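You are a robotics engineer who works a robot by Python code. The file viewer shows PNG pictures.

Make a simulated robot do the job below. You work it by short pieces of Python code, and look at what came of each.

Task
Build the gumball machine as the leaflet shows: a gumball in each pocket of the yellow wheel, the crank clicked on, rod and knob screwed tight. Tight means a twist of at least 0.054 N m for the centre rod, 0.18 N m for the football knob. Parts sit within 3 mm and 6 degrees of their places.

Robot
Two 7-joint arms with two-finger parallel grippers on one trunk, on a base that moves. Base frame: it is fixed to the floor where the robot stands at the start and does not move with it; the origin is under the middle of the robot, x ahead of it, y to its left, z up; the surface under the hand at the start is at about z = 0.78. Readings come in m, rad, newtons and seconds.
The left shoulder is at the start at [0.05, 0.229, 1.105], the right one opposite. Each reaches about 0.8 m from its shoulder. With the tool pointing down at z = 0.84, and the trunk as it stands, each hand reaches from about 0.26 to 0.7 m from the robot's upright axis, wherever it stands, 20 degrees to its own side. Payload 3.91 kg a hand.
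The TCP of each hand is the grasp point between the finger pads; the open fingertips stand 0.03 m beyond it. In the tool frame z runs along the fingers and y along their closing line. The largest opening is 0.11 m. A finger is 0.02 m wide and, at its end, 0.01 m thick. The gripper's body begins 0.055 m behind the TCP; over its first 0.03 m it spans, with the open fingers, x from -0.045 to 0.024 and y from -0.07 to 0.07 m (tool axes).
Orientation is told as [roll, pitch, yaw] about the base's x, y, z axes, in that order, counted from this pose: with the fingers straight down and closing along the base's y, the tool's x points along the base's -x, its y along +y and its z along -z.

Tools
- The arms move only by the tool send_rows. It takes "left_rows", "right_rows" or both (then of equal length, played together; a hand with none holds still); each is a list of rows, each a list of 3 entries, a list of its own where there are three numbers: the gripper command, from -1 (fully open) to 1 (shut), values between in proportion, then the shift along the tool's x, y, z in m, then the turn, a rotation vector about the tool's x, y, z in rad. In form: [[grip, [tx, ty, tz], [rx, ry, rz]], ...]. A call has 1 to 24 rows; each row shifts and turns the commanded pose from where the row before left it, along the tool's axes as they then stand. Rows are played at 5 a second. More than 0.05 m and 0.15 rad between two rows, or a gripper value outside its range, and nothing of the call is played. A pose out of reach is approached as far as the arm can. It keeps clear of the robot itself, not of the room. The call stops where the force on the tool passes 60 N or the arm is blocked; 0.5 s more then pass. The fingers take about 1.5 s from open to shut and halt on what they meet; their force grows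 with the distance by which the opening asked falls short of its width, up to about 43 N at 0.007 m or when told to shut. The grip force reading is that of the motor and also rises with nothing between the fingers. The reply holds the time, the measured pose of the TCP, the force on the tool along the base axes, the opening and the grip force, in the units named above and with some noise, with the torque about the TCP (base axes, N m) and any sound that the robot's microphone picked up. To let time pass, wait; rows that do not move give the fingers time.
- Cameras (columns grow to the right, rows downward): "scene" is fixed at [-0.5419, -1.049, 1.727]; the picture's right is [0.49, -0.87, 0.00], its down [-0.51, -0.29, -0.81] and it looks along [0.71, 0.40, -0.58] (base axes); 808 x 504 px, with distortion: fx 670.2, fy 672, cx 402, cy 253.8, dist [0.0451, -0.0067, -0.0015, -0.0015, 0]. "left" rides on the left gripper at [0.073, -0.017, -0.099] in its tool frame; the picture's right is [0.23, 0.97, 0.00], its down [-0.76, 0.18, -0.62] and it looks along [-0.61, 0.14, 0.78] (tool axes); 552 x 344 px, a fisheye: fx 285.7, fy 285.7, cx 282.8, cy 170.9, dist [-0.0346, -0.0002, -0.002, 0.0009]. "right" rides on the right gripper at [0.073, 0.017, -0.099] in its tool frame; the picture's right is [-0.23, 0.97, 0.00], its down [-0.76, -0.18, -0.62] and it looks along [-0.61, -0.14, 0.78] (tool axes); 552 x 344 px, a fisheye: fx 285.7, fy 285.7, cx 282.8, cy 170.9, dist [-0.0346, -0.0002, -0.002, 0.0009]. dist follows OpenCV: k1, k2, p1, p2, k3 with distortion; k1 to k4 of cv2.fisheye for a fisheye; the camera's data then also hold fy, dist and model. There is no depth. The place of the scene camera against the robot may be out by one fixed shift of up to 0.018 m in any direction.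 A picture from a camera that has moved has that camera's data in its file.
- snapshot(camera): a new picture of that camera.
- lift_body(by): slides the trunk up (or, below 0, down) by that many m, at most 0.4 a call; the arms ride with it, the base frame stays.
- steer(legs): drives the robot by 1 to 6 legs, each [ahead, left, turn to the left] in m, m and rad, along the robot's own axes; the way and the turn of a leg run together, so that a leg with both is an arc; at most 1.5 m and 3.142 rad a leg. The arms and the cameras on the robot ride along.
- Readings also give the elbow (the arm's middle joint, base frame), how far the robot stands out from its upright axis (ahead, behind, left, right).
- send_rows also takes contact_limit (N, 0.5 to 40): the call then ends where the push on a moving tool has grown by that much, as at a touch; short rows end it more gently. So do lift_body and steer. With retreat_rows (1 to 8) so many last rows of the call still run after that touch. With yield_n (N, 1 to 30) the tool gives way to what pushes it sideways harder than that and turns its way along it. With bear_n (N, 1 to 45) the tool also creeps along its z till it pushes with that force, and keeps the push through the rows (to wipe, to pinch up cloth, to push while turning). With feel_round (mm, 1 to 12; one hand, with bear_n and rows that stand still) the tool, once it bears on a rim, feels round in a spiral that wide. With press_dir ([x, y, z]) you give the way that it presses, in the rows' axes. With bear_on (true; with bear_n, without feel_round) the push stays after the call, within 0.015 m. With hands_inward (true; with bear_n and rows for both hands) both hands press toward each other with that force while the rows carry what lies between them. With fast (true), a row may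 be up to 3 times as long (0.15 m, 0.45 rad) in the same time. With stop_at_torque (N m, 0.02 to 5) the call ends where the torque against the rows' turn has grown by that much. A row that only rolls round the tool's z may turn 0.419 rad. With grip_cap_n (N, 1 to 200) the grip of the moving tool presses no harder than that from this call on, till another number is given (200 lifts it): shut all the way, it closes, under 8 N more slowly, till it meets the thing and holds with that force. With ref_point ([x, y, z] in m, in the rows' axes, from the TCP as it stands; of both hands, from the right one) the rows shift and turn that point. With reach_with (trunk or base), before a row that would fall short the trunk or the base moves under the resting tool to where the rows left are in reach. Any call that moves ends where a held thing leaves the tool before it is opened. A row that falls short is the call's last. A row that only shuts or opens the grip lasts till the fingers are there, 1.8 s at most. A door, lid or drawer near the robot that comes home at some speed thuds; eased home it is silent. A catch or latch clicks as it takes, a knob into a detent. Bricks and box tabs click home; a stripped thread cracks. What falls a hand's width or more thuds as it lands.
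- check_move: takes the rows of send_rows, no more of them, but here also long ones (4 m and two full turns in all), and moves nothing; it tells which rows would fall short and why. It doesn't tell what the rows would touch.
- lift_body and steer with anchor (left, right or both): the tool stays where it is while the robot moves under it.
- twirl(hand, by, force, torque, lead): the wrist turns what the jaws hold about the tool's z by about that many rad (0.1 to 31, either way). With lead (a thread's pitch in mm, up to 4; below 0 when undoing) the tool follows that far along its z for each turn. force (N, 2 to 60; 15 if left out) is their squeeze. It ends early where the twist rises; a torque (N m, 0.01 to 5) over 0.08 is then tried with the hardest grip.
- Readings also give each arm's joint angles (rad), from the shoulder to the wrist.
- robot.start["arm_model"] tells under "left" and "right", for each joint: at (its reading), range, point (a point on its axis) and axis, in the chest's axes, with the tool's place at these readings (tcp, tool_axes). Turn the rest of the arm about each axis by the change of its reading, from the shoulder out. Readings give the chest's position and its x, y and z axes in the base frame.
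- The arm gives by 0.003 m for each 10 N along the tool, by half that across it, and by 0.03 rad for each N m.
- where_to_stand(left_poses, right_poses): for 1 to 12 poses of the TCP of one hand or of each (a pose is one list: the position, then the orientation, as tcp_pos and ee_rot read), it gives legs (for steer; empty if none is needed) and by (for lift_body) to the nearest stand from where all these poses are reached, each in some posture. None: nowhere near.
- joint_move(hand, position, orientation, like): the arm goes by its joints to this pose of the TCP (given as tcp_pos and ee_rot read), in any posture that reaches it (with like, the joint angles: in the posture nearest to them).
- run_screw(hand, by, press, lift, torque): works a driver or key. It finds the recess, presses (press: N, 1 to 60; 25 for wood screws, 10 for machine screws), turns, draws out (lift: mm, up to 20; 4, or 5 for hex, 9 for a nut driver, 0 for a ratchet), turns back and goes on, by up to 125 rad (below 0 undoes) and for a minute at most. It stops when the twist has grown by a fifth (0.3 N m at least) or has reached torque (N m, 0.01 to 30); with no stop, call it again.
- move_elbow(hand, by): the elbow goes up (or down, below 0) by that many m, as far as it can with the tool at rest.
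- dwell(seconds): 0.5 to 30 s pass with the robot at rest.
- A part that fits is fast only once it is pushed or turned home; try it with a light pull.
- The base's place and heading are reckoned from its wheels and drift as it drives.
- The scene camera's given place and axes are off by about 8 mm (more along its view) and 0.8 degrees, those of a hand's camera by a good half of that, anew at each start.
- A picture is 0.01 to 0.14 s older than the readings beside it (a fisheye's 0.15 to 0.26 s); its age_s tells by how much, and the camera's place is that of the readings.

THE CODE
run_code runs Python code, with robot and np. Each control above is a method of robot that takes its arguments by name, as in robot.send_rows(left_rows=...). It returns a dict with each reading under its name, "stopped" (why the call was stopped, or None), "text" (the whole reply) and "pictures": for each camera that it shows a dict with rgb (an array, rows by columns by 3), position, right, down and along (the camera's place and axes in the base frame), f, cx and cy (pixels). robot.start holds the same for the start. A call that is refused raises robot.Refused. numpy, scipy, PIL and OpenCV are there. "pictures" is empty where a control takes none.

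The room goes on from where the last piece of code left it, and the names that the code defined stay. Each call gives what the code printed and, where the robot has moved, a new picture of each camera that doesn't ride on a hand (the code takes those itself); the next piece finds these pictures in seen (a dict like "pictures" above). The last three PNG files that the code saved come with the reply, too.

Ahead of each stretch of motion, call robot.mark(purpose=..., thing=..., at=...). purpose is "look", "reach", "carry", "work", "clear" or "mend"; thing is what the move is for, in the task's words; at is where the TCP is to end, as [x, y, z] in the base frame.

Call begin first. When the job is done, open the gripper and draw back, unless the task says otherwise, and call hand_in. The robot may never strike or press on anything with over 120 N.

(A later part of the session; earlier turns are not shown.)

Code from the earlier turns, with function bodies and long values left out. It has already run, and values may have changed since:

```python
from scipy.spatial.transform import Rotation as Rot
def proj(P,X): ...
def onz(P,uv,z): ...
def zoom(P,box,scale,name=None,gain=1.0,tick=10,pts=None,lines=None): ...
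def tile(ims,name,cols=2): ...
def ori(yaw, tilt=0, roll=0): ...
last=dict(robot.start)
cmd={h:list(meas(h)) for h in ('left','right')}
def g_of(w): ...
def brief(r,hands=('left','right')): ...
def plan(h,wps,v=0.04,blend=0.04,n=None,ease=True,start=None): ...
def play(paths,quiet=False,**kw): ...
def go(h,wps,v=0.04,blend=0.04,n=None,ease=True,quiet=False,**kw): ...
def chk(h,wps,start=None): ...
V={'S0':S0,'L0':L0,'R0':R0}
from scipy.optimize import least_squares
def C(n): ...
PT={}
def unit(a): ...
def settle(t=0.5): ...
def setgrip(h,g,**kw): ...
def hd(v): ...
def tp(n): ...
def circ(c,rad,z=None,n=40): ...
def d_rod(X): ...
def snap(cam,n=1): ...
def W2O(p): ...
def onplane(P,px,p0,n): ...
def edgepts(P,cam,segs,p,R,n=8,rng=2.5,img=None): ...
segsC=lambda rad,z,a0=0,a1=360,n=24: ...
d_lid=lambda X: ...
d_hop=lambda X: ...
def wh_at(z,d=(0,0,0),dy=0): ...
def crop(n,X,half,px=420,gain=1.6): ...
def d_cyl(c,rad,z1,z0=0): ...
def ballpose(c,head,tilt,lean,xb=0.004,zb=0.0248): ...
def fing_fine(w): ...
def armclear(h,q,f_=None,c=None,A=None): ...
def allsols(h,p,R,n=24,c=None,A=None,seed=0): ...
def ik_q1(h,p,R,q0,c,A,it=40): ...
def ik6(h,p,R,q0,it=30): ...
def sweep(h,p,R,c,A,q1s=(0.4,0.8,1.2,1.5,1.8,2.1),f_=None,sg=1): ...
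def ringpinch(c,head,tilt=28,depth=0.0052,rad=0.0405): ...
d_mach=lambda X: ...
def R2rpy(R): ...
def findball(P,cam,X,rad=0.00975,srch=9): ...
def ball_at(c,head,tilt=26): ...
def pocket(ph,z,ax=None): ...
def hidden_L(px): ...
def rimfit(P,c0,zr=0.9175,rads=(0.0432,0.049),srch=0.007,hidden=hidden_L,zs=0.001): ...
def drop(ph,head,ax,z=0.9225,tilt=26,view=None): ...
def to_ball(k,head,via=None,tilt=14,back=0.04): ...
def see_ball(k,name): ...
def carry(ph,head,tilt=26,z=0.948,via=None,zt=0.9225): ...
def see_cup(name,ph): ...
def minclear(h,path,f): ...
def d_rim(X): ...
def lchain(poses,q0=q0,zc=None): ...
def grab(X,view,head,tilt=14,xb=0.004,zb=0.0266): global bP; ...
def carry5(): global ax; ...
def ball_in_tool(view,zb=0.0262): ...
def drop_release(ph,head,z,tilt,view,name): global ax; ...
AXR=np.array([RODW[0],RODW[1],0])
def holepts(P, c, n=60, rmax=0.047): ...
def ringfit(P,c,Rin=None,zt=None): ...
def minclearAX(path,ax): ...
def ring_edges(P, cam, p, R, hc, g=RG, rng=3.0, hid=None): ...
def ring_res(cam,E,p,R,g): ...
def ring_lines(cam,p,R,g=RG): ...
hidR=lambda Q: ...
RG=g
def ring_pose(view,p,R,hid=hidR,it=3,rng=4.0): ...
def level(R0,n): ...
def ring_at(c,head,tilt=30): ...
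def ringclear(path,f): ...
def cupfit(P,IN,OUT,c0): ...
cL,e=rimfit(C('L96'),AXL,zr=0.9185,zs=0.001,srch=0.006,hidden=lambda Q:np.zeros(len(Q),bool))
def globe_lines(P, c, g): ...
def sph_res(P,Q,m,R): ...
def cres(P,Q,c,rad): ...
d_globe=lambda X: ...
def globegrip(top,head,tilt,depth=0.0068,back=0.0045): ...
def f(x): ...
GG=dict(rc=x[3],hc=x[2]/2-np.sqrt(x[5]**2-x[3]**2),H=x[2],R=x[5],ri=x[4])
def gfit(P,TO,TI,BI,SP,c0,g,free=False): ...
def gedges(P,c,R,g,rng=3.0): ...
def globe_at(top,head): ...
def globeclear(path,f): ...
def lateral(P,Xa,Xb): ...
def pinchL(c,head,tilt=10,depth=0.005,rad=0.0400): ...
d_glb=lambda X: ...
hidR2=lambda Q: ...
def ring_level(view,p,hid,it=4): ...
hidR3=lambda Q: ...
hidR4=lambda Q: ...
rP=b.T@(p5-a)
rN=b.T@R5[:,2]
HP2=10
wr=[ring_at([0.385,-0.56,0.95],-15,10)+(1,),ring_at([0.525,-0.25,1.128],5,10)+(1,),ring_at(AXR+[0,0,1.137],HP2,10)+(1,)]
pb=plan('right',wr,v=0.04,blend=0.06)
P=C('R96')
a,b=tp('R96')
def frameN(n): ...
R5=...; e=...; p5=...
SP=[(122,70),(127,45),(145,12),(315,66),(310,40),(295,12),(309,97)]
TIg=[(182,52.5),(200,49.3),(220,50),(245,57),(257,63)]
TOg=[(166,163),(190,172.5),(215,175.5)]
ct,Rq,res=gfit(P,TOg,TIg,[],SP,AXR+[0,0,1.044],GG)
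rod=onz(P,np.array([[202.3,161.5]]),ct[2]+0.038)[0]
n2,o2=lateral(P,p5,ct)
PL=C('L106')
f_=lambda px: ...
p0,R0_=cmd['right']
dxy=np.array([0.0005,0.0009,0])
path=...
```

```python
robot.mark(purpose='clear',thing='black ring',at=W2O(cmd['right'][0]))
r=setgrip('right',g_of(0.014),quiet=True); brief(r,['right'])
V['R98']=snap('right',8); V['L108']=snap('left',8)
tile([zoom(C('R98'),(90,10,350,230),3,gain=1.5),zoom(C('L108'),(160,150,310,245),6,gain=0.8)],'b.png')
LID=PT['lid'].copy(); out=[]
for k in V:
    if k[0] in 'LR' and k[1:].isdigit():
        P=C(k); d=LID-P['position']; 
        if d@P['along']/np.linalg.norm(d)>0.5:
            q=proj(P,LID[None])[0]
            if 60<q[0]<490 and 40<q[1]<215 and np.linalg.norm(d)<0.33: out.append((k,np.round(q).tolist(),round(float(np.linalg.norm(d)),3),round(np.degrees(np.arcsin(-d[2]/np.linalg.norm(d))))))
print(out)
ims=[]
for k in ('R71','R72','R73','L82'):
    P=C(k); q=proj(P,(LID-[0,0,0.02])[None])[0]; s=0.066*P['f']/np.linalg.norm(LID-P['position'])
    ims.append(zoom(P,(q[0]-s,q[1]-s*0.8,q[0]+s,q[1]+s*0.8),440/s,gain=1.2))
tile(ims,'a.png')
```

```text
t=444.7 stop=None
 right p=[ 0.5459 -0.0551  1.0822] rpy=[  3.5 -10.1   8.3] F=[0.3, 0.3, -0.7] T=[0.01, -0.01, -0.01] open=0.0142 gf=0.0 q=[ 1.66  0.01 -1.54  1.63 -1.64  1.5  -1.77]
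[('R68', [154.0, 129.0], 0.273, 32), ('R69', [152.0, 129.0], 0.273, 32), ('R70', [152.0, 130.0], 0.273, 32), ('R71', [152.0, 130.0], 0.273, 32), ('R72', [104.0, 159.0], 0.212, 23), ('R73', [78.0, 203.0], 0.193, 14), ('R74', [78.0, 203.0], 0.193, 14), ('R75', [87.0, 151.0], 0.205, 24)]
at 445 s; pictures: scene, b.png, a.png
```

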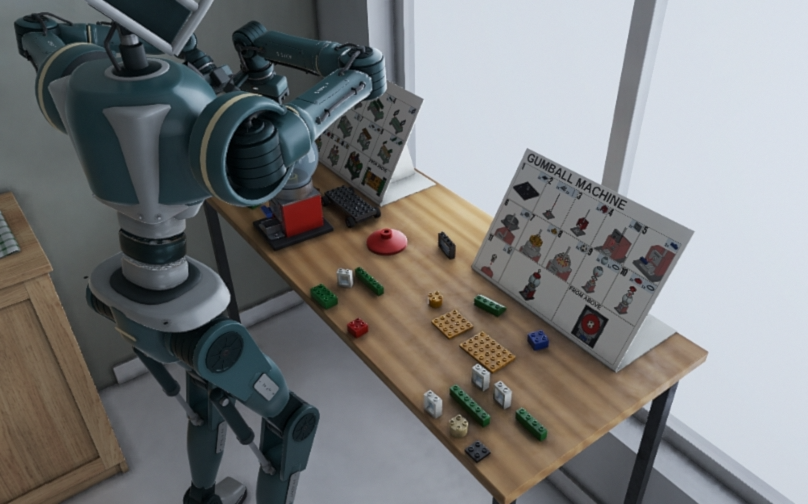

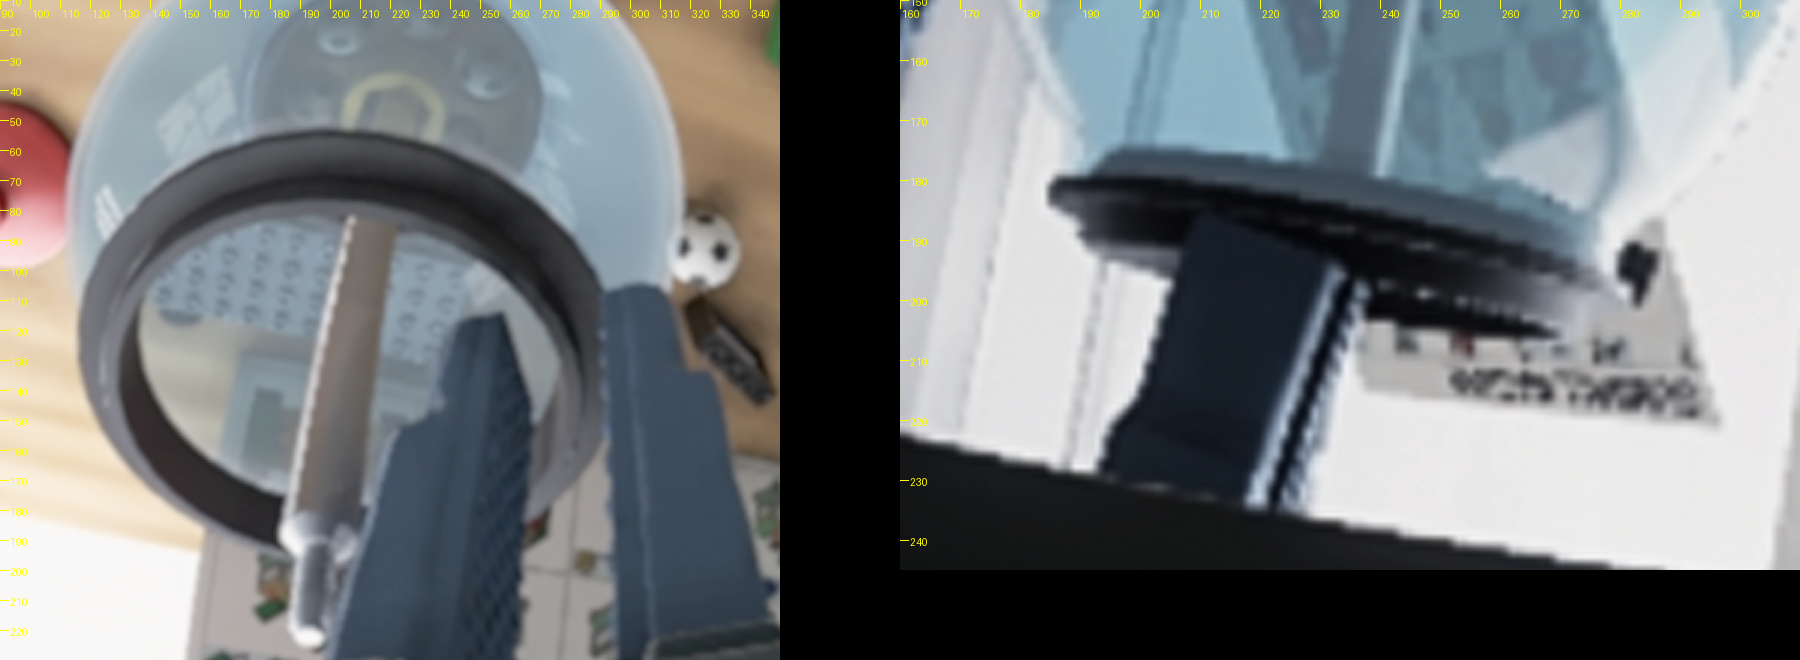

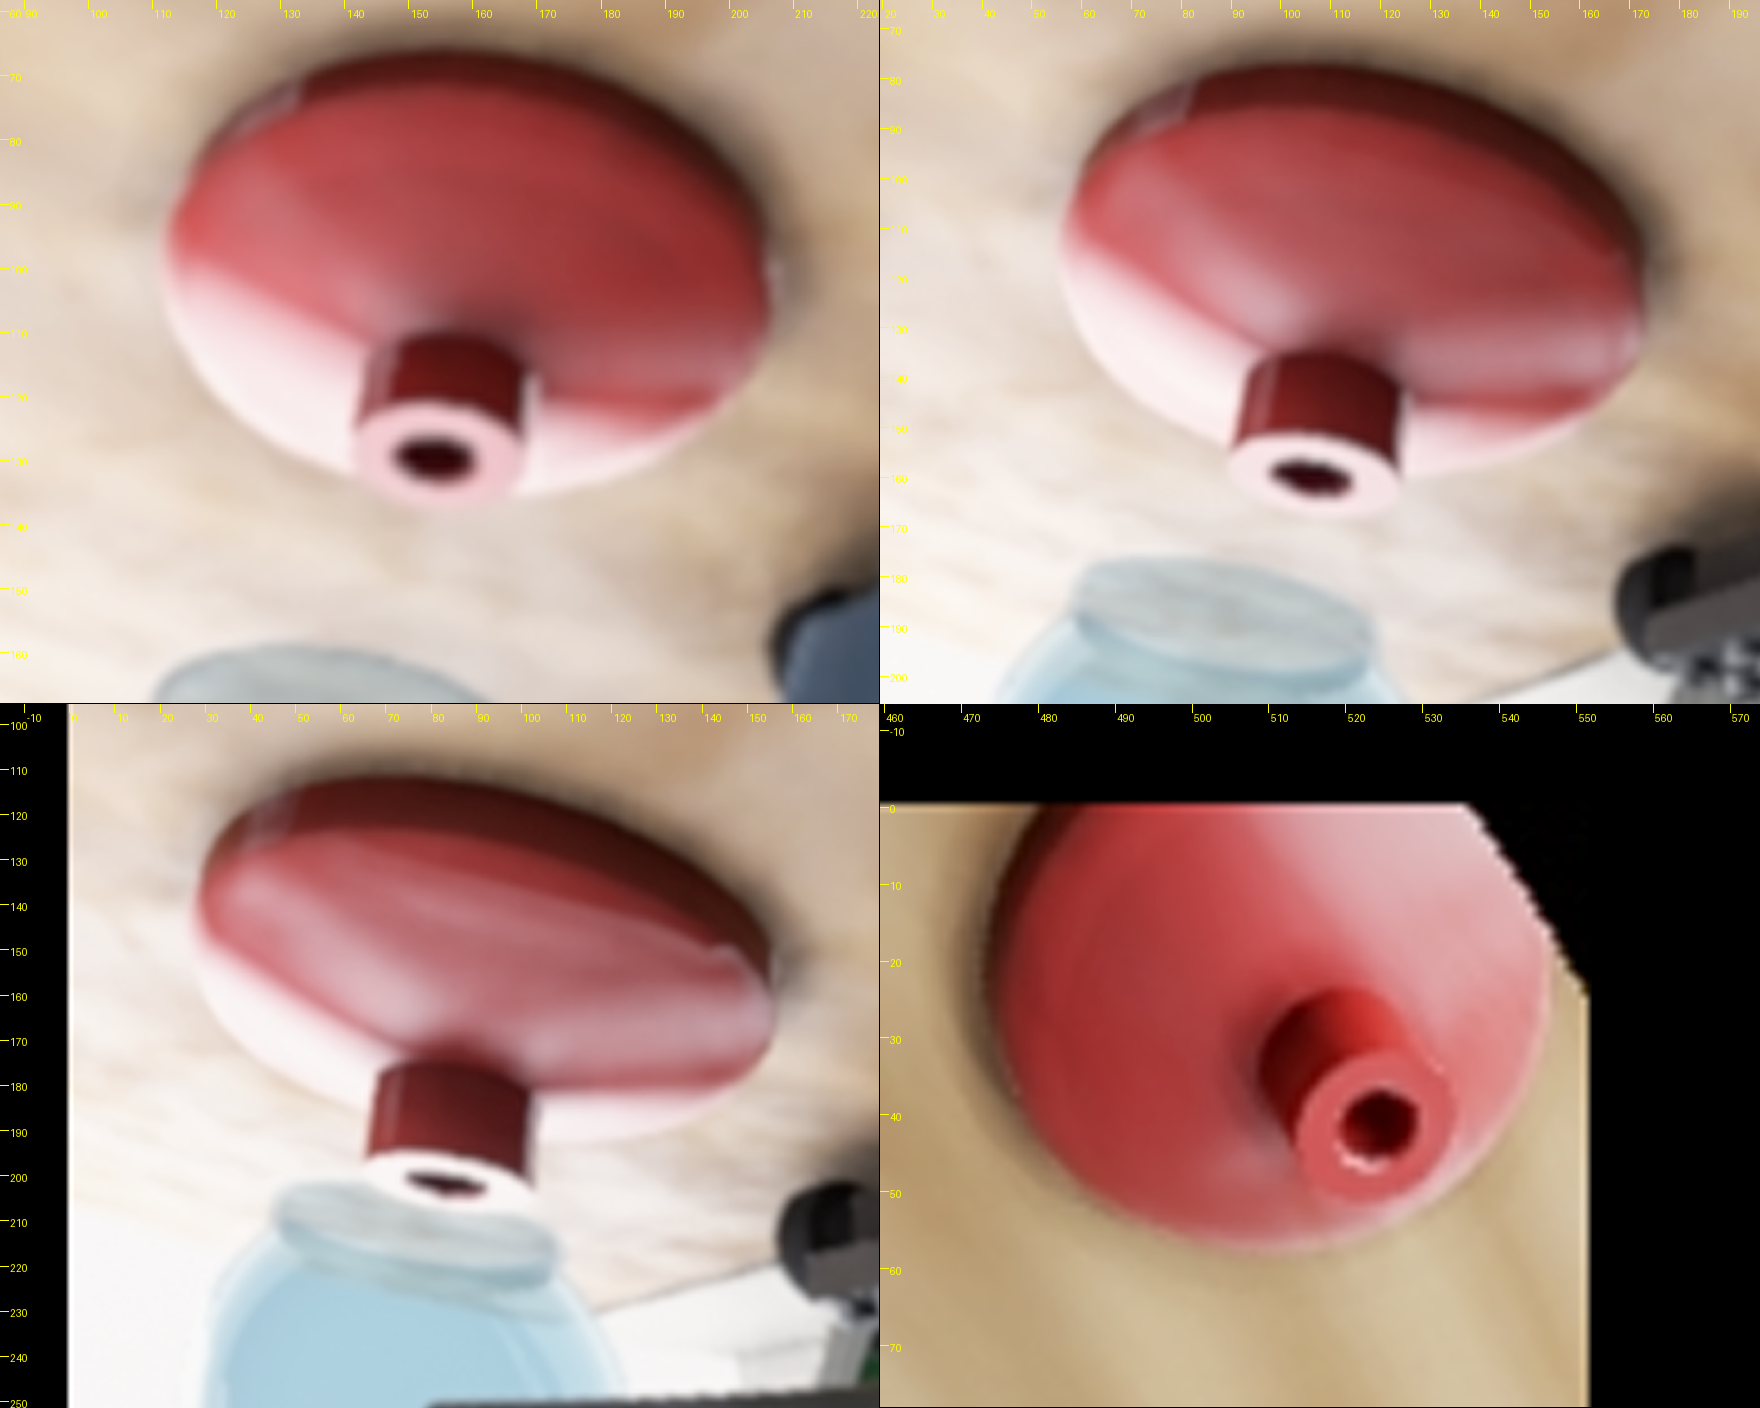

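```python
OL={'R71':dict(ht=[(141,128.5),(168.3,130.5),(155,137.6),(155,120.7)],ho=[(147.3,129),(160.6,130.2),(154,126),(154,133)],hb=[(156,110),(146,112.5),(166,113.3)],sb=[(157,65.8),(135,69),(190,74)],st=[(157,71.3),(135,74),(190,80),(111.5,97),(206.5,106),(175,135),(125,123.5)]),
    'R72':dict(ht=[(89.3,157),(124,163),(107,168),(105,151.3)],ho=[(97.7,159),(114.5,161.3),(106,156.3),(106,163.8)],hb=[(108,134),(96,136),(120,138)],sb=[(105,76.5),(85,79),(145,87)],st=[(105,85.5),(85,87.5),(145,96),(55.7,113),(173,128),(140,158.5),(70,143)]),
    'R73':dict(ht=[(65,198),(103,204.5),(86,207.7),(82,194.5)],ho=[(74.3,200.6),(92.3,203),(83,199),(83,205)],hb=[(84,174.3),(72,175.5),(97,177.5)],sb=[(75,111.3),(52,113.5),(120,122)],st=[(75,123),(52,123.5),(120,134),(27.5,143),(156.5,165),(120,192),(45,174)])}
def f(x):
    out=[]
    for i,(k,o) in enumerate(OL.items()):
        P=C(k); c=np.r_[x[:2],0.78]+x[8+3*i:11+3*i]; H,rh,ro,zb,rs,zs=x[2:8]
        out+=[cres(P,o['ht'],c+[0,0,H],rh),cres(P,o['ho'],c+[0,0,H],ro),cres(P,o['hb'],c+[0,0,zb],rh),cres(P,o['sb'],c,rs),cres(P,o['st'],c+[0,0,zs],rs)]
    return np.r_[np.concatenate(out)/0.4,x[8:]/0.001]
s=least_squares(f,np.r_[0.599,-0.328,0.036,0.013,0.006,0.022,0.048,0.007,np.zeros(9)],x_scale=0.001,loss='soft_l1'); x=s.x; print(np.round(x[:8],4),np.round(x[8:]*1000,1),np.median(abs(s.fun)))
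LG=dict(H=x[2],rh=x[3],ro=x[4],zb=x[5],rs=x[6],zs=x[7]); LT=np.r_[x[:2],0.78+x[2]]
def lid_lines(P,top,R=np.eye(3)):
    t=np.linspace(0,6.283,70); g=LG
    return [proj(P,top+np.c_[r_*np.cos(t),r_*np.sin(t),z-g['H']+0*t]@R.T) for r_,z in ((g['rh'],g['H']),(g['ro'],g['H']),(g['rh'],g['zb']),(g['rs'],0),(g['rs'],g['zs']))]
ims=[]
for k in ('R71','R72','R73','R98'):
    P=C(k); q=proj(P,(LID-[0,0,0.02])[None])[0]; s=0.066*P['f']/np.linalg.norm(LID-P['position'])
    ims.append(zoom(P,(q[0]-s,q[1]-s*0.8,q[0]+s,q[1]+s*0.8),400/s,gain=1.2,lines=lid_lines(P,LT)))
tile(ims,'a.png')
```

```text
[ 0.6016 -0.3252  0.0345  0.0139  0.0067  0.0209  0.0511  0.0074] [-0.4 -0.4 -0.4  1.  -0.4  0.5 -0.3  0.9  0. ] 0.8826712469822504
at 445 s; pictures: a.png
```

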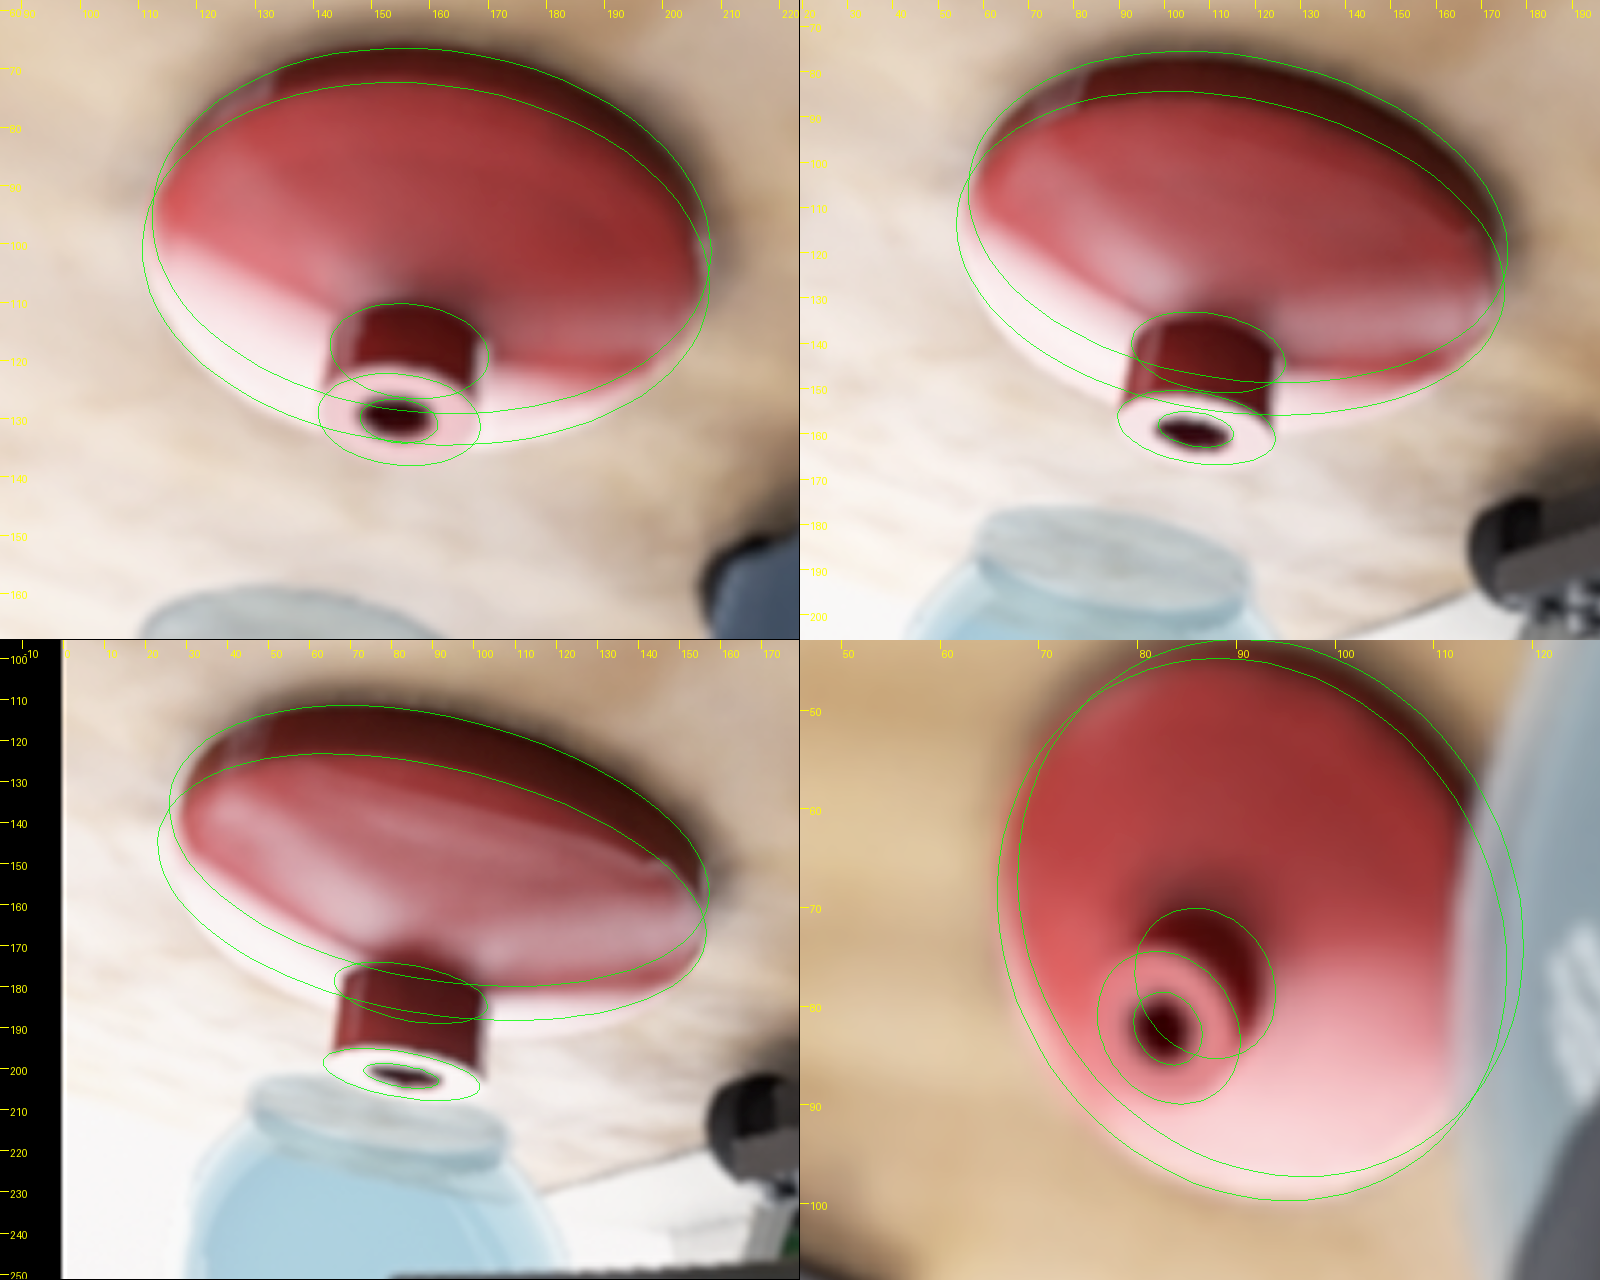

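```python
LG['rs']=0.0497; LG['rh']=0.0136
HL,TL=5,5
def lidgrip(top,head,tilt=TL): R=ori(head,tilt,0); return np.array(top)-R@[0.0,0,0.0195],R
pl,Rl=lidgrip(LT,HL)
cmd['right'][0]=tp('R98')[0]; p0,R0_=cmd['right']
wr=[(p0+[0,0,0.075],R0_,g_of(0.016)),(np.array([0.585,-0.24,1.135]),ori(6,7,0),g_of(0.035)),(pl+[0,0,0.13],Rl,g_of(0.045)),(pl-0.035*Rl[:,2],Rl,g_of(0.045))]
pb=plan('right',wr,v=0.042,blend=0.03); c1=minclear('right',pb,d_rod); c2=minclear('right',pb,d_glb); print(len(pb),c1[:9],c2); chk('right',wr+[(pl,Rl)])
assert c1.min()>9 and c2[1:].min()>15
robot.mark(purpose='reach',thing='red lid',at=W2O(pl))
r=play({'right':pb},quiet=True); settle(); brief(last,['right'])
V['R99']=snap('right',8); P=C('R99'); V['L109']=snap('left',8)
zoom(P,(180,20,380,180),7,'a.png',gain=1.2,lines=lid_lines(P,LT))
zoom(C('L109'),(160,150,310,245),9,'b.png',gain=0.8)
```

```text
15 [ 14.  21.  20.  20.  47.  83. 116. 121. 129.] [ 20.  58.  68.  65.  69.  82.  97.  96.  98. 106. 108. 111. 111. 111. 111.]
every row is in reach
t=448.8 stop=None
 right p=[ 0.5942 -0.3323  0.8665] rpy=[-0.1 -4.9  3.8] F=[0.7, 0.2, 1.0] T=[0.02, 0.02, 0.01] open=0.0452 gf=0.0 q=[ 1.27  0.66 -1.71  1.65 -1.91  1.22 -2.24]
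at 449 s; pictures: scene, a.png, b.png
```

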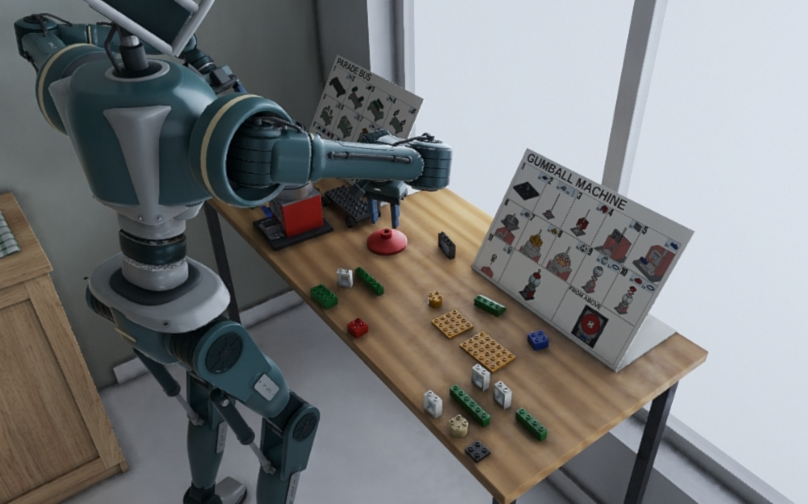

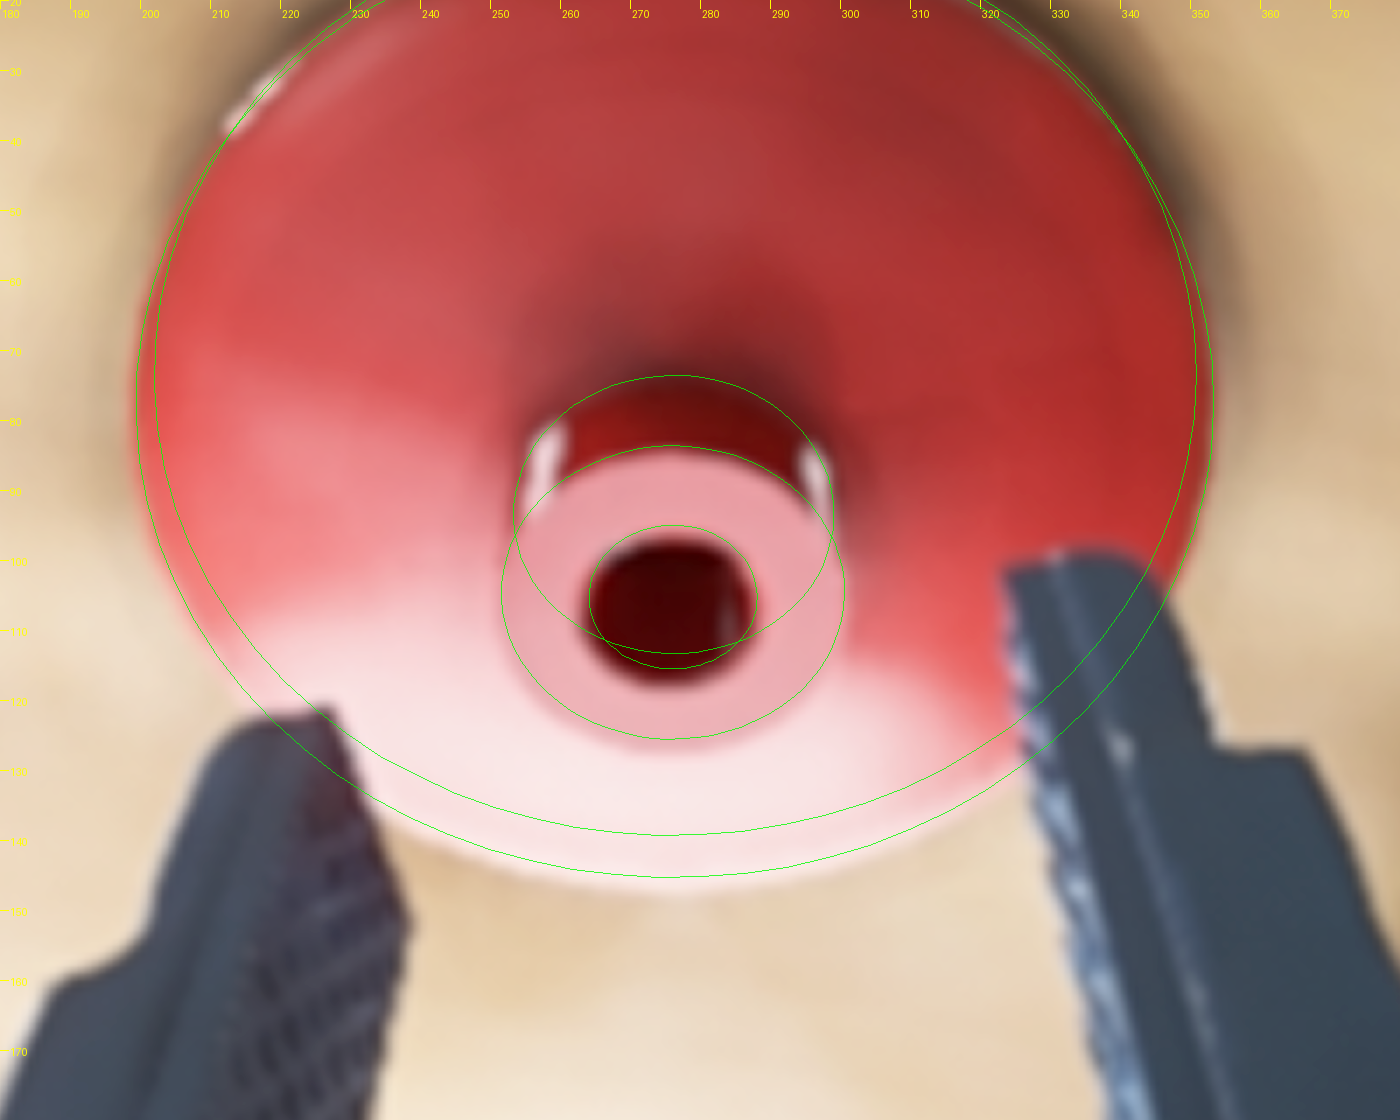

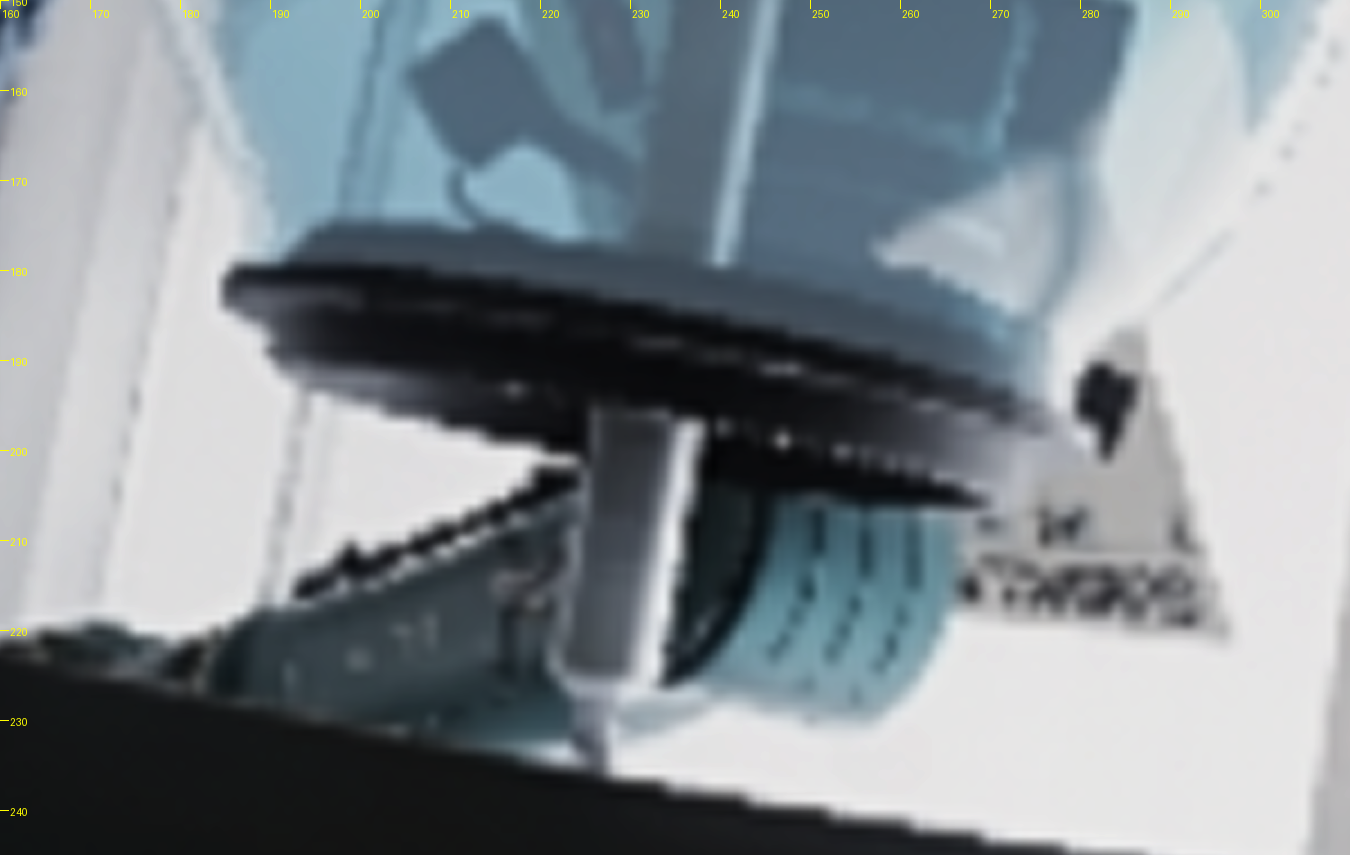

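```python
def xcam(P,c,R):
    Pn=dict(P); Pn['position']=R.T@(P['position']-c)
    for k in ('right','down','along'): Pn[k]=R.T@P[k]
    return Pn
def lid_fit(view,top,R=np.eye(3),free=False,hid=None,rng=3.0,side=True):
    P=C(view); g=LG; arcs=[(g['ro'],0,0,360,24),(g['rh'],0,-55,55,12),(g['rh'],0,125,235,12),(g['rs'],g['zs']-g['H'],150,210,12)]+([(g['rs'],g['zs']-g['H'],45,80,8),(g['rs'],g['zs']-g['H'],-80,-45,8)] if side else [])
    for it in range(3):
        hc=hd(R.T@(P['position']-top)); E=[]
        for r_,z,a0,a1,n in arcs:
            Q=np.array([e[1] for e in edgepts(P,P,segsC(r_,z,hc+a0,hc+a1,n),top,R,n=1,rng=rng if it==0 else 1.8)]); ok=np.isfinite(Q).all(1)&(Q[:,1]>3)
            if hid is not None: ok&=~hid(Q)
            E.append(Q[ok])
        def f(x):
            Pn=xcam(P,top+x[:3],Rot.from_rotvec([x[3],x[4],0]).as_matrix()@R)
            return np.r_[np.concatenate([cres(Pn,Q,np.array([0,0,a_[1]]),a_[0]) for Q,a_ in zip(E,arcs) if len(Q)]),x[3:]/(0.05 if free else 0.0005)]
        s=least_squares(f,np.zeros(5),x_scale=[.001,.001,.001,.01,.01],loss='soft_l1',f_scale=0.4); top=top+s.x[:3]; R=Rot.from_rotvec([s.x[3],s.x[4],0]).as_matrix()@R
    return top,R,round(np.median(abs(s.fun)),2),np.concatenate(E)
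LT2,_,e,E=lid_fit('R99',LT+0.001*unit(HL)); print(np.round(LT2,4),e)
pl,Rl=lidgrip(LT2,HL)
a,b=tp('R99'); cmd['right'][0]=a; e0=a-pl
r=play({'right':[(pl+e0*[s_**1.5,s_**1.5,s_],Rl,g_of(0.038)) for s_ in (0.68,0.32,0.1,0)]},quiet=True)
V['R100']=snap('right',6); a,b=tp('R100'); hidL=lambda Q:(Q[:,1]>95)&((Q[:,0]<246)|(Q[:,0]>304))
LT3,_,e,E=lid_fit('R100',LT2,hid=hidL,rng=4); t_=b.T@(LT3-a); print('hub top in tool',np.round(t_*1000,1),e)
zoom(C('R100'),(160,20,400,200),5.5,'a.png',gain=1.2,lines=lid_lines(C('R100'),LT3),pts=E)
if abs(t_[0])<0.002 and abs(t_[1])<0.002 and 0.018<t_[2]<0.0225:
    r=setgrip('right',1,grip_cap_n=25,quiet=True); brief(r,['right'])
```

```text
[ 0.6017 -0.3254  0.8163] 0.23
hub top in tool [-0.4  1.1 20.4] 0.63
t=450.8 stop=None
 right p=[ 0.598  -0.3357  0.835 ] rpy=[ 0.1 -4.9  3.8] F=[-0.6, -0.5, 0.0] T=[0.03, -0.01, 0.0] open=0.0266 gf=17.0 q=[ 1.22  0.63 -1.73  1.57 -1.94  1.16 -2.27]
at 451 s; pictures: scene, a.png
```

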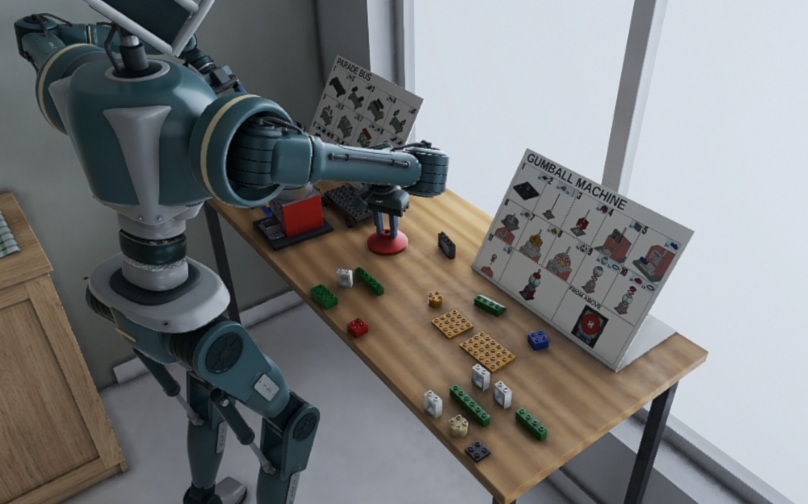

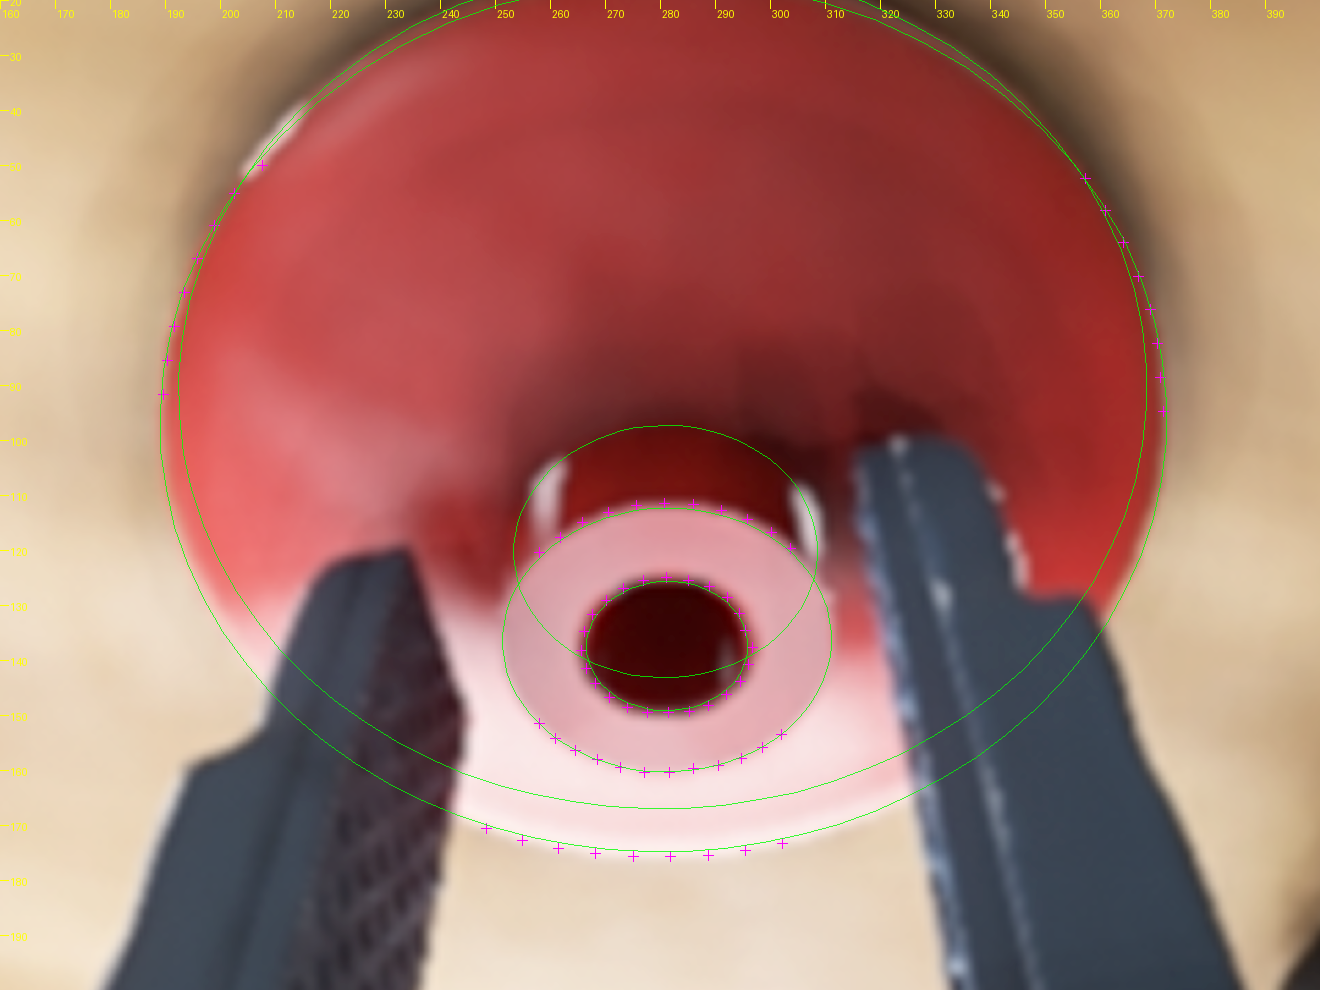

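```python
LG['rh']=0.0138; LG['ro']=0.0069
V['R101']=snap('right',8); a,b=tp('R101'); hidL=lambda Q:(Q[:,1]>95)&((Q[:,0]<254)|(Q[:,0]>300))
LT4,R4,e,E=lid_fit('R101',LT3,hid=hidL,rng=3,free=True); lP=b.T@(LT4-a); lN=b.T@np.array([0,0,1.]); print(np.round(lP*1000,1),np.round(R4[:,2],3),e)
def lid_at(top,head): R=level(ori(head,TL,0),lN); return np.array(top)-R@lP,R
def lidclear(path,f):
    th=np.linspace(0,6.283,60); U=np.concatenate([np.c_[r_*np.cos(th),r_*np.sin(th),0*th+z] for r_,z in ((0.05,-0.0345),(0.05,-0.027),(0.04,-0.0345),(0.025,-0.0345),(0.01,-0.0345))])
    return np.round([1000*f(p+R@lP+U).min() for p,R,g in path])
AXT=np.array([0.5545,-0.0865,0])
cmd['right'][0]=a; HLP=10
wr=[(a+[0,0,0.12],None,1),lid_at([0.59,-0.275,1.152],7)+(1,),lid_at(AXT+[0,0,1.152],HLP)+(1,)]
pb=plan('right',wr,v=0.04,blend=0.07); c1=lidclear(pb,d_rod); c2=lidclear(pb,d_glb); print(len(pb),c1,c2); assert c1.min()>14 and c2.min()>30
robot.mark(purpose='carry',thing='red lid',at=W2O(lid_at(AXT+[0,0,1.081],HLP)[0]))
r=play({'right':pb},quiet=True); settle(); brief(last,['right'])
V['R102']=snap('right',8); V['L110']=snap('left',8)
zoom(C('R102'),(150,0,410,200),5,'a.png',gain=1.2)
zoom(C('L110'),(160,150,310,245),9,'b.png',gain=0.8)
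```

```text
[-0.3  0.3 19.8] [-0.014 -0.002  1.   ] 0.31
15 [188. 188. 187. 183. 175. 166. 157. 147. 128.  97.  61.  27.  15.  15.  16.] [189. 165. 145. 126. 111. 101.  97. 101. 103.  94.  78.  66.  63.  63.  63.]
t=454.8 stop=None
 right p=[ 0.5566 -0.0953  1.1702] rpy=[ 0.  -4.6  8.7] F=[0.4, -0.3, -0.7] T=[-0.03, -0.02, 0.02] open=0.0264 gf=25.0 q=[ 1.81  0.06 -1.43  1.52 -1.41  1.71 -1.92]
at 455 s; pictures: scene, a.png, b.png
```

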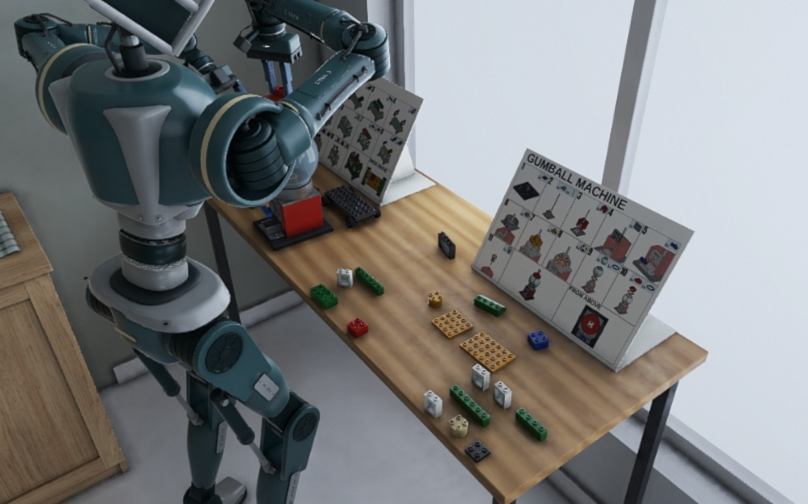

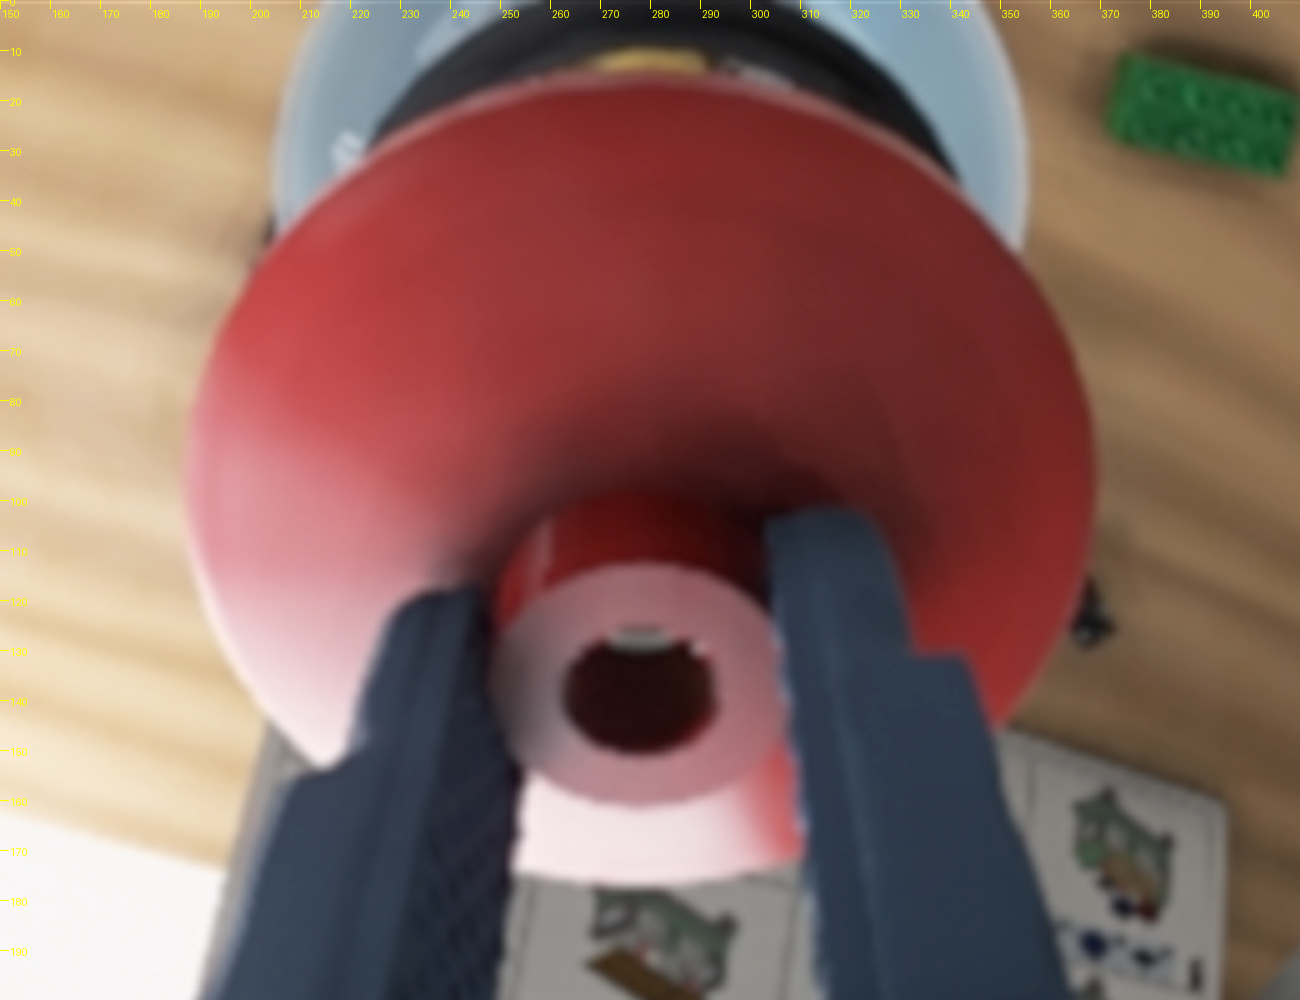

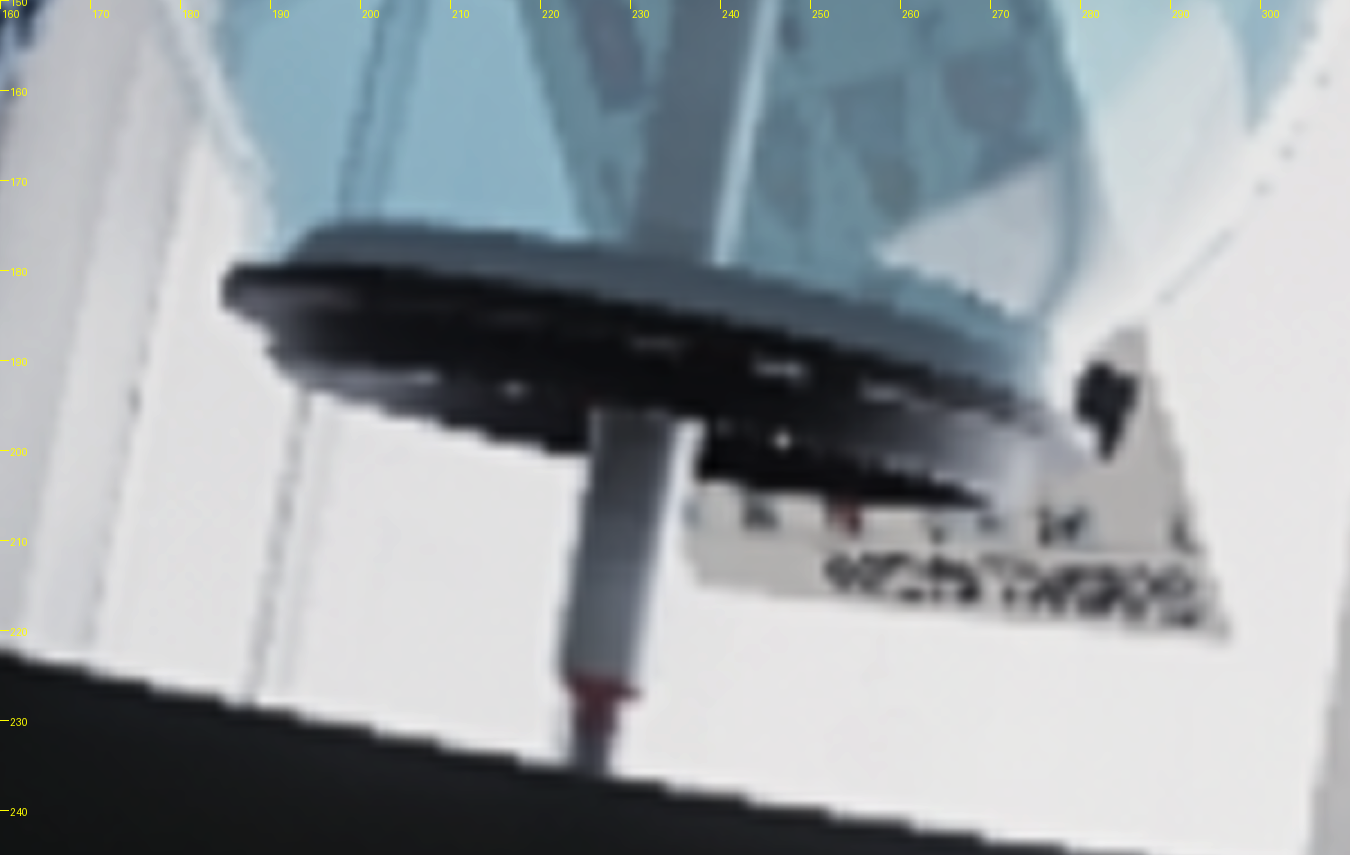

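```python
P=C('R102'); a,b=tp('R102')
SP=[(204.3,35),(206,18),(212,2),(355.7,35),(353,17),(346.5,2),(354.5,48)]; FLp=[(224.5,27),(233,12),(247,1),(341,31),(333,15),(320,2)]; TIp=[(270,11.3),(282,10),(300,13.5)]
for zs in (0.01,0.001):
    s=least_squares(lambda x:np.r_[sph_res(P,SP,x-[0,0,0.0618],0.0712),cres(P,FLp,x,0.0484),cres(P,TIp,x+[0,0,0.0081],0.0384),(x[2]-1.045)/zs*0.5],AXT+[0,0,1.045],x_scale=0.001); print(np.round(s.x,4),np.round(s.fun,1),'lid - axis',np.round((a+b@lP-s.x)*1000,1))
cT=s.x
zoom(P,(190,0,370,70),8,'a.png',gain=1.4,lines=ring_lines(P,cT+[0,0,0.0081],np.eye(3),RG)+globe_lines(P,cT-[0,0,0.1236],GG)[4:])
```

```text
[ 0.5537 -0.086   1.0493] [-0.2  0.3  0.6 -0.7 -1.  -1.3 -0.7  1.2 -0.9 -1.3 -0.5 -2.  -3.1  1.7  1.5  1.7  0.2] lid - axis [  3.5  -1.7 101.6]
[ 0.5538 -0.0859  1.0478] [ 0.2  0.7  0.9 -0.4 -0.7 -1.1 -0.3  1.  -1.  -1.3 -0.7 -2.1 -3.1  1.9  1.7  1.9  1.4] lid - axis [  3.5  -1.8 103.1]
at 455 s; pictures: a.png
```

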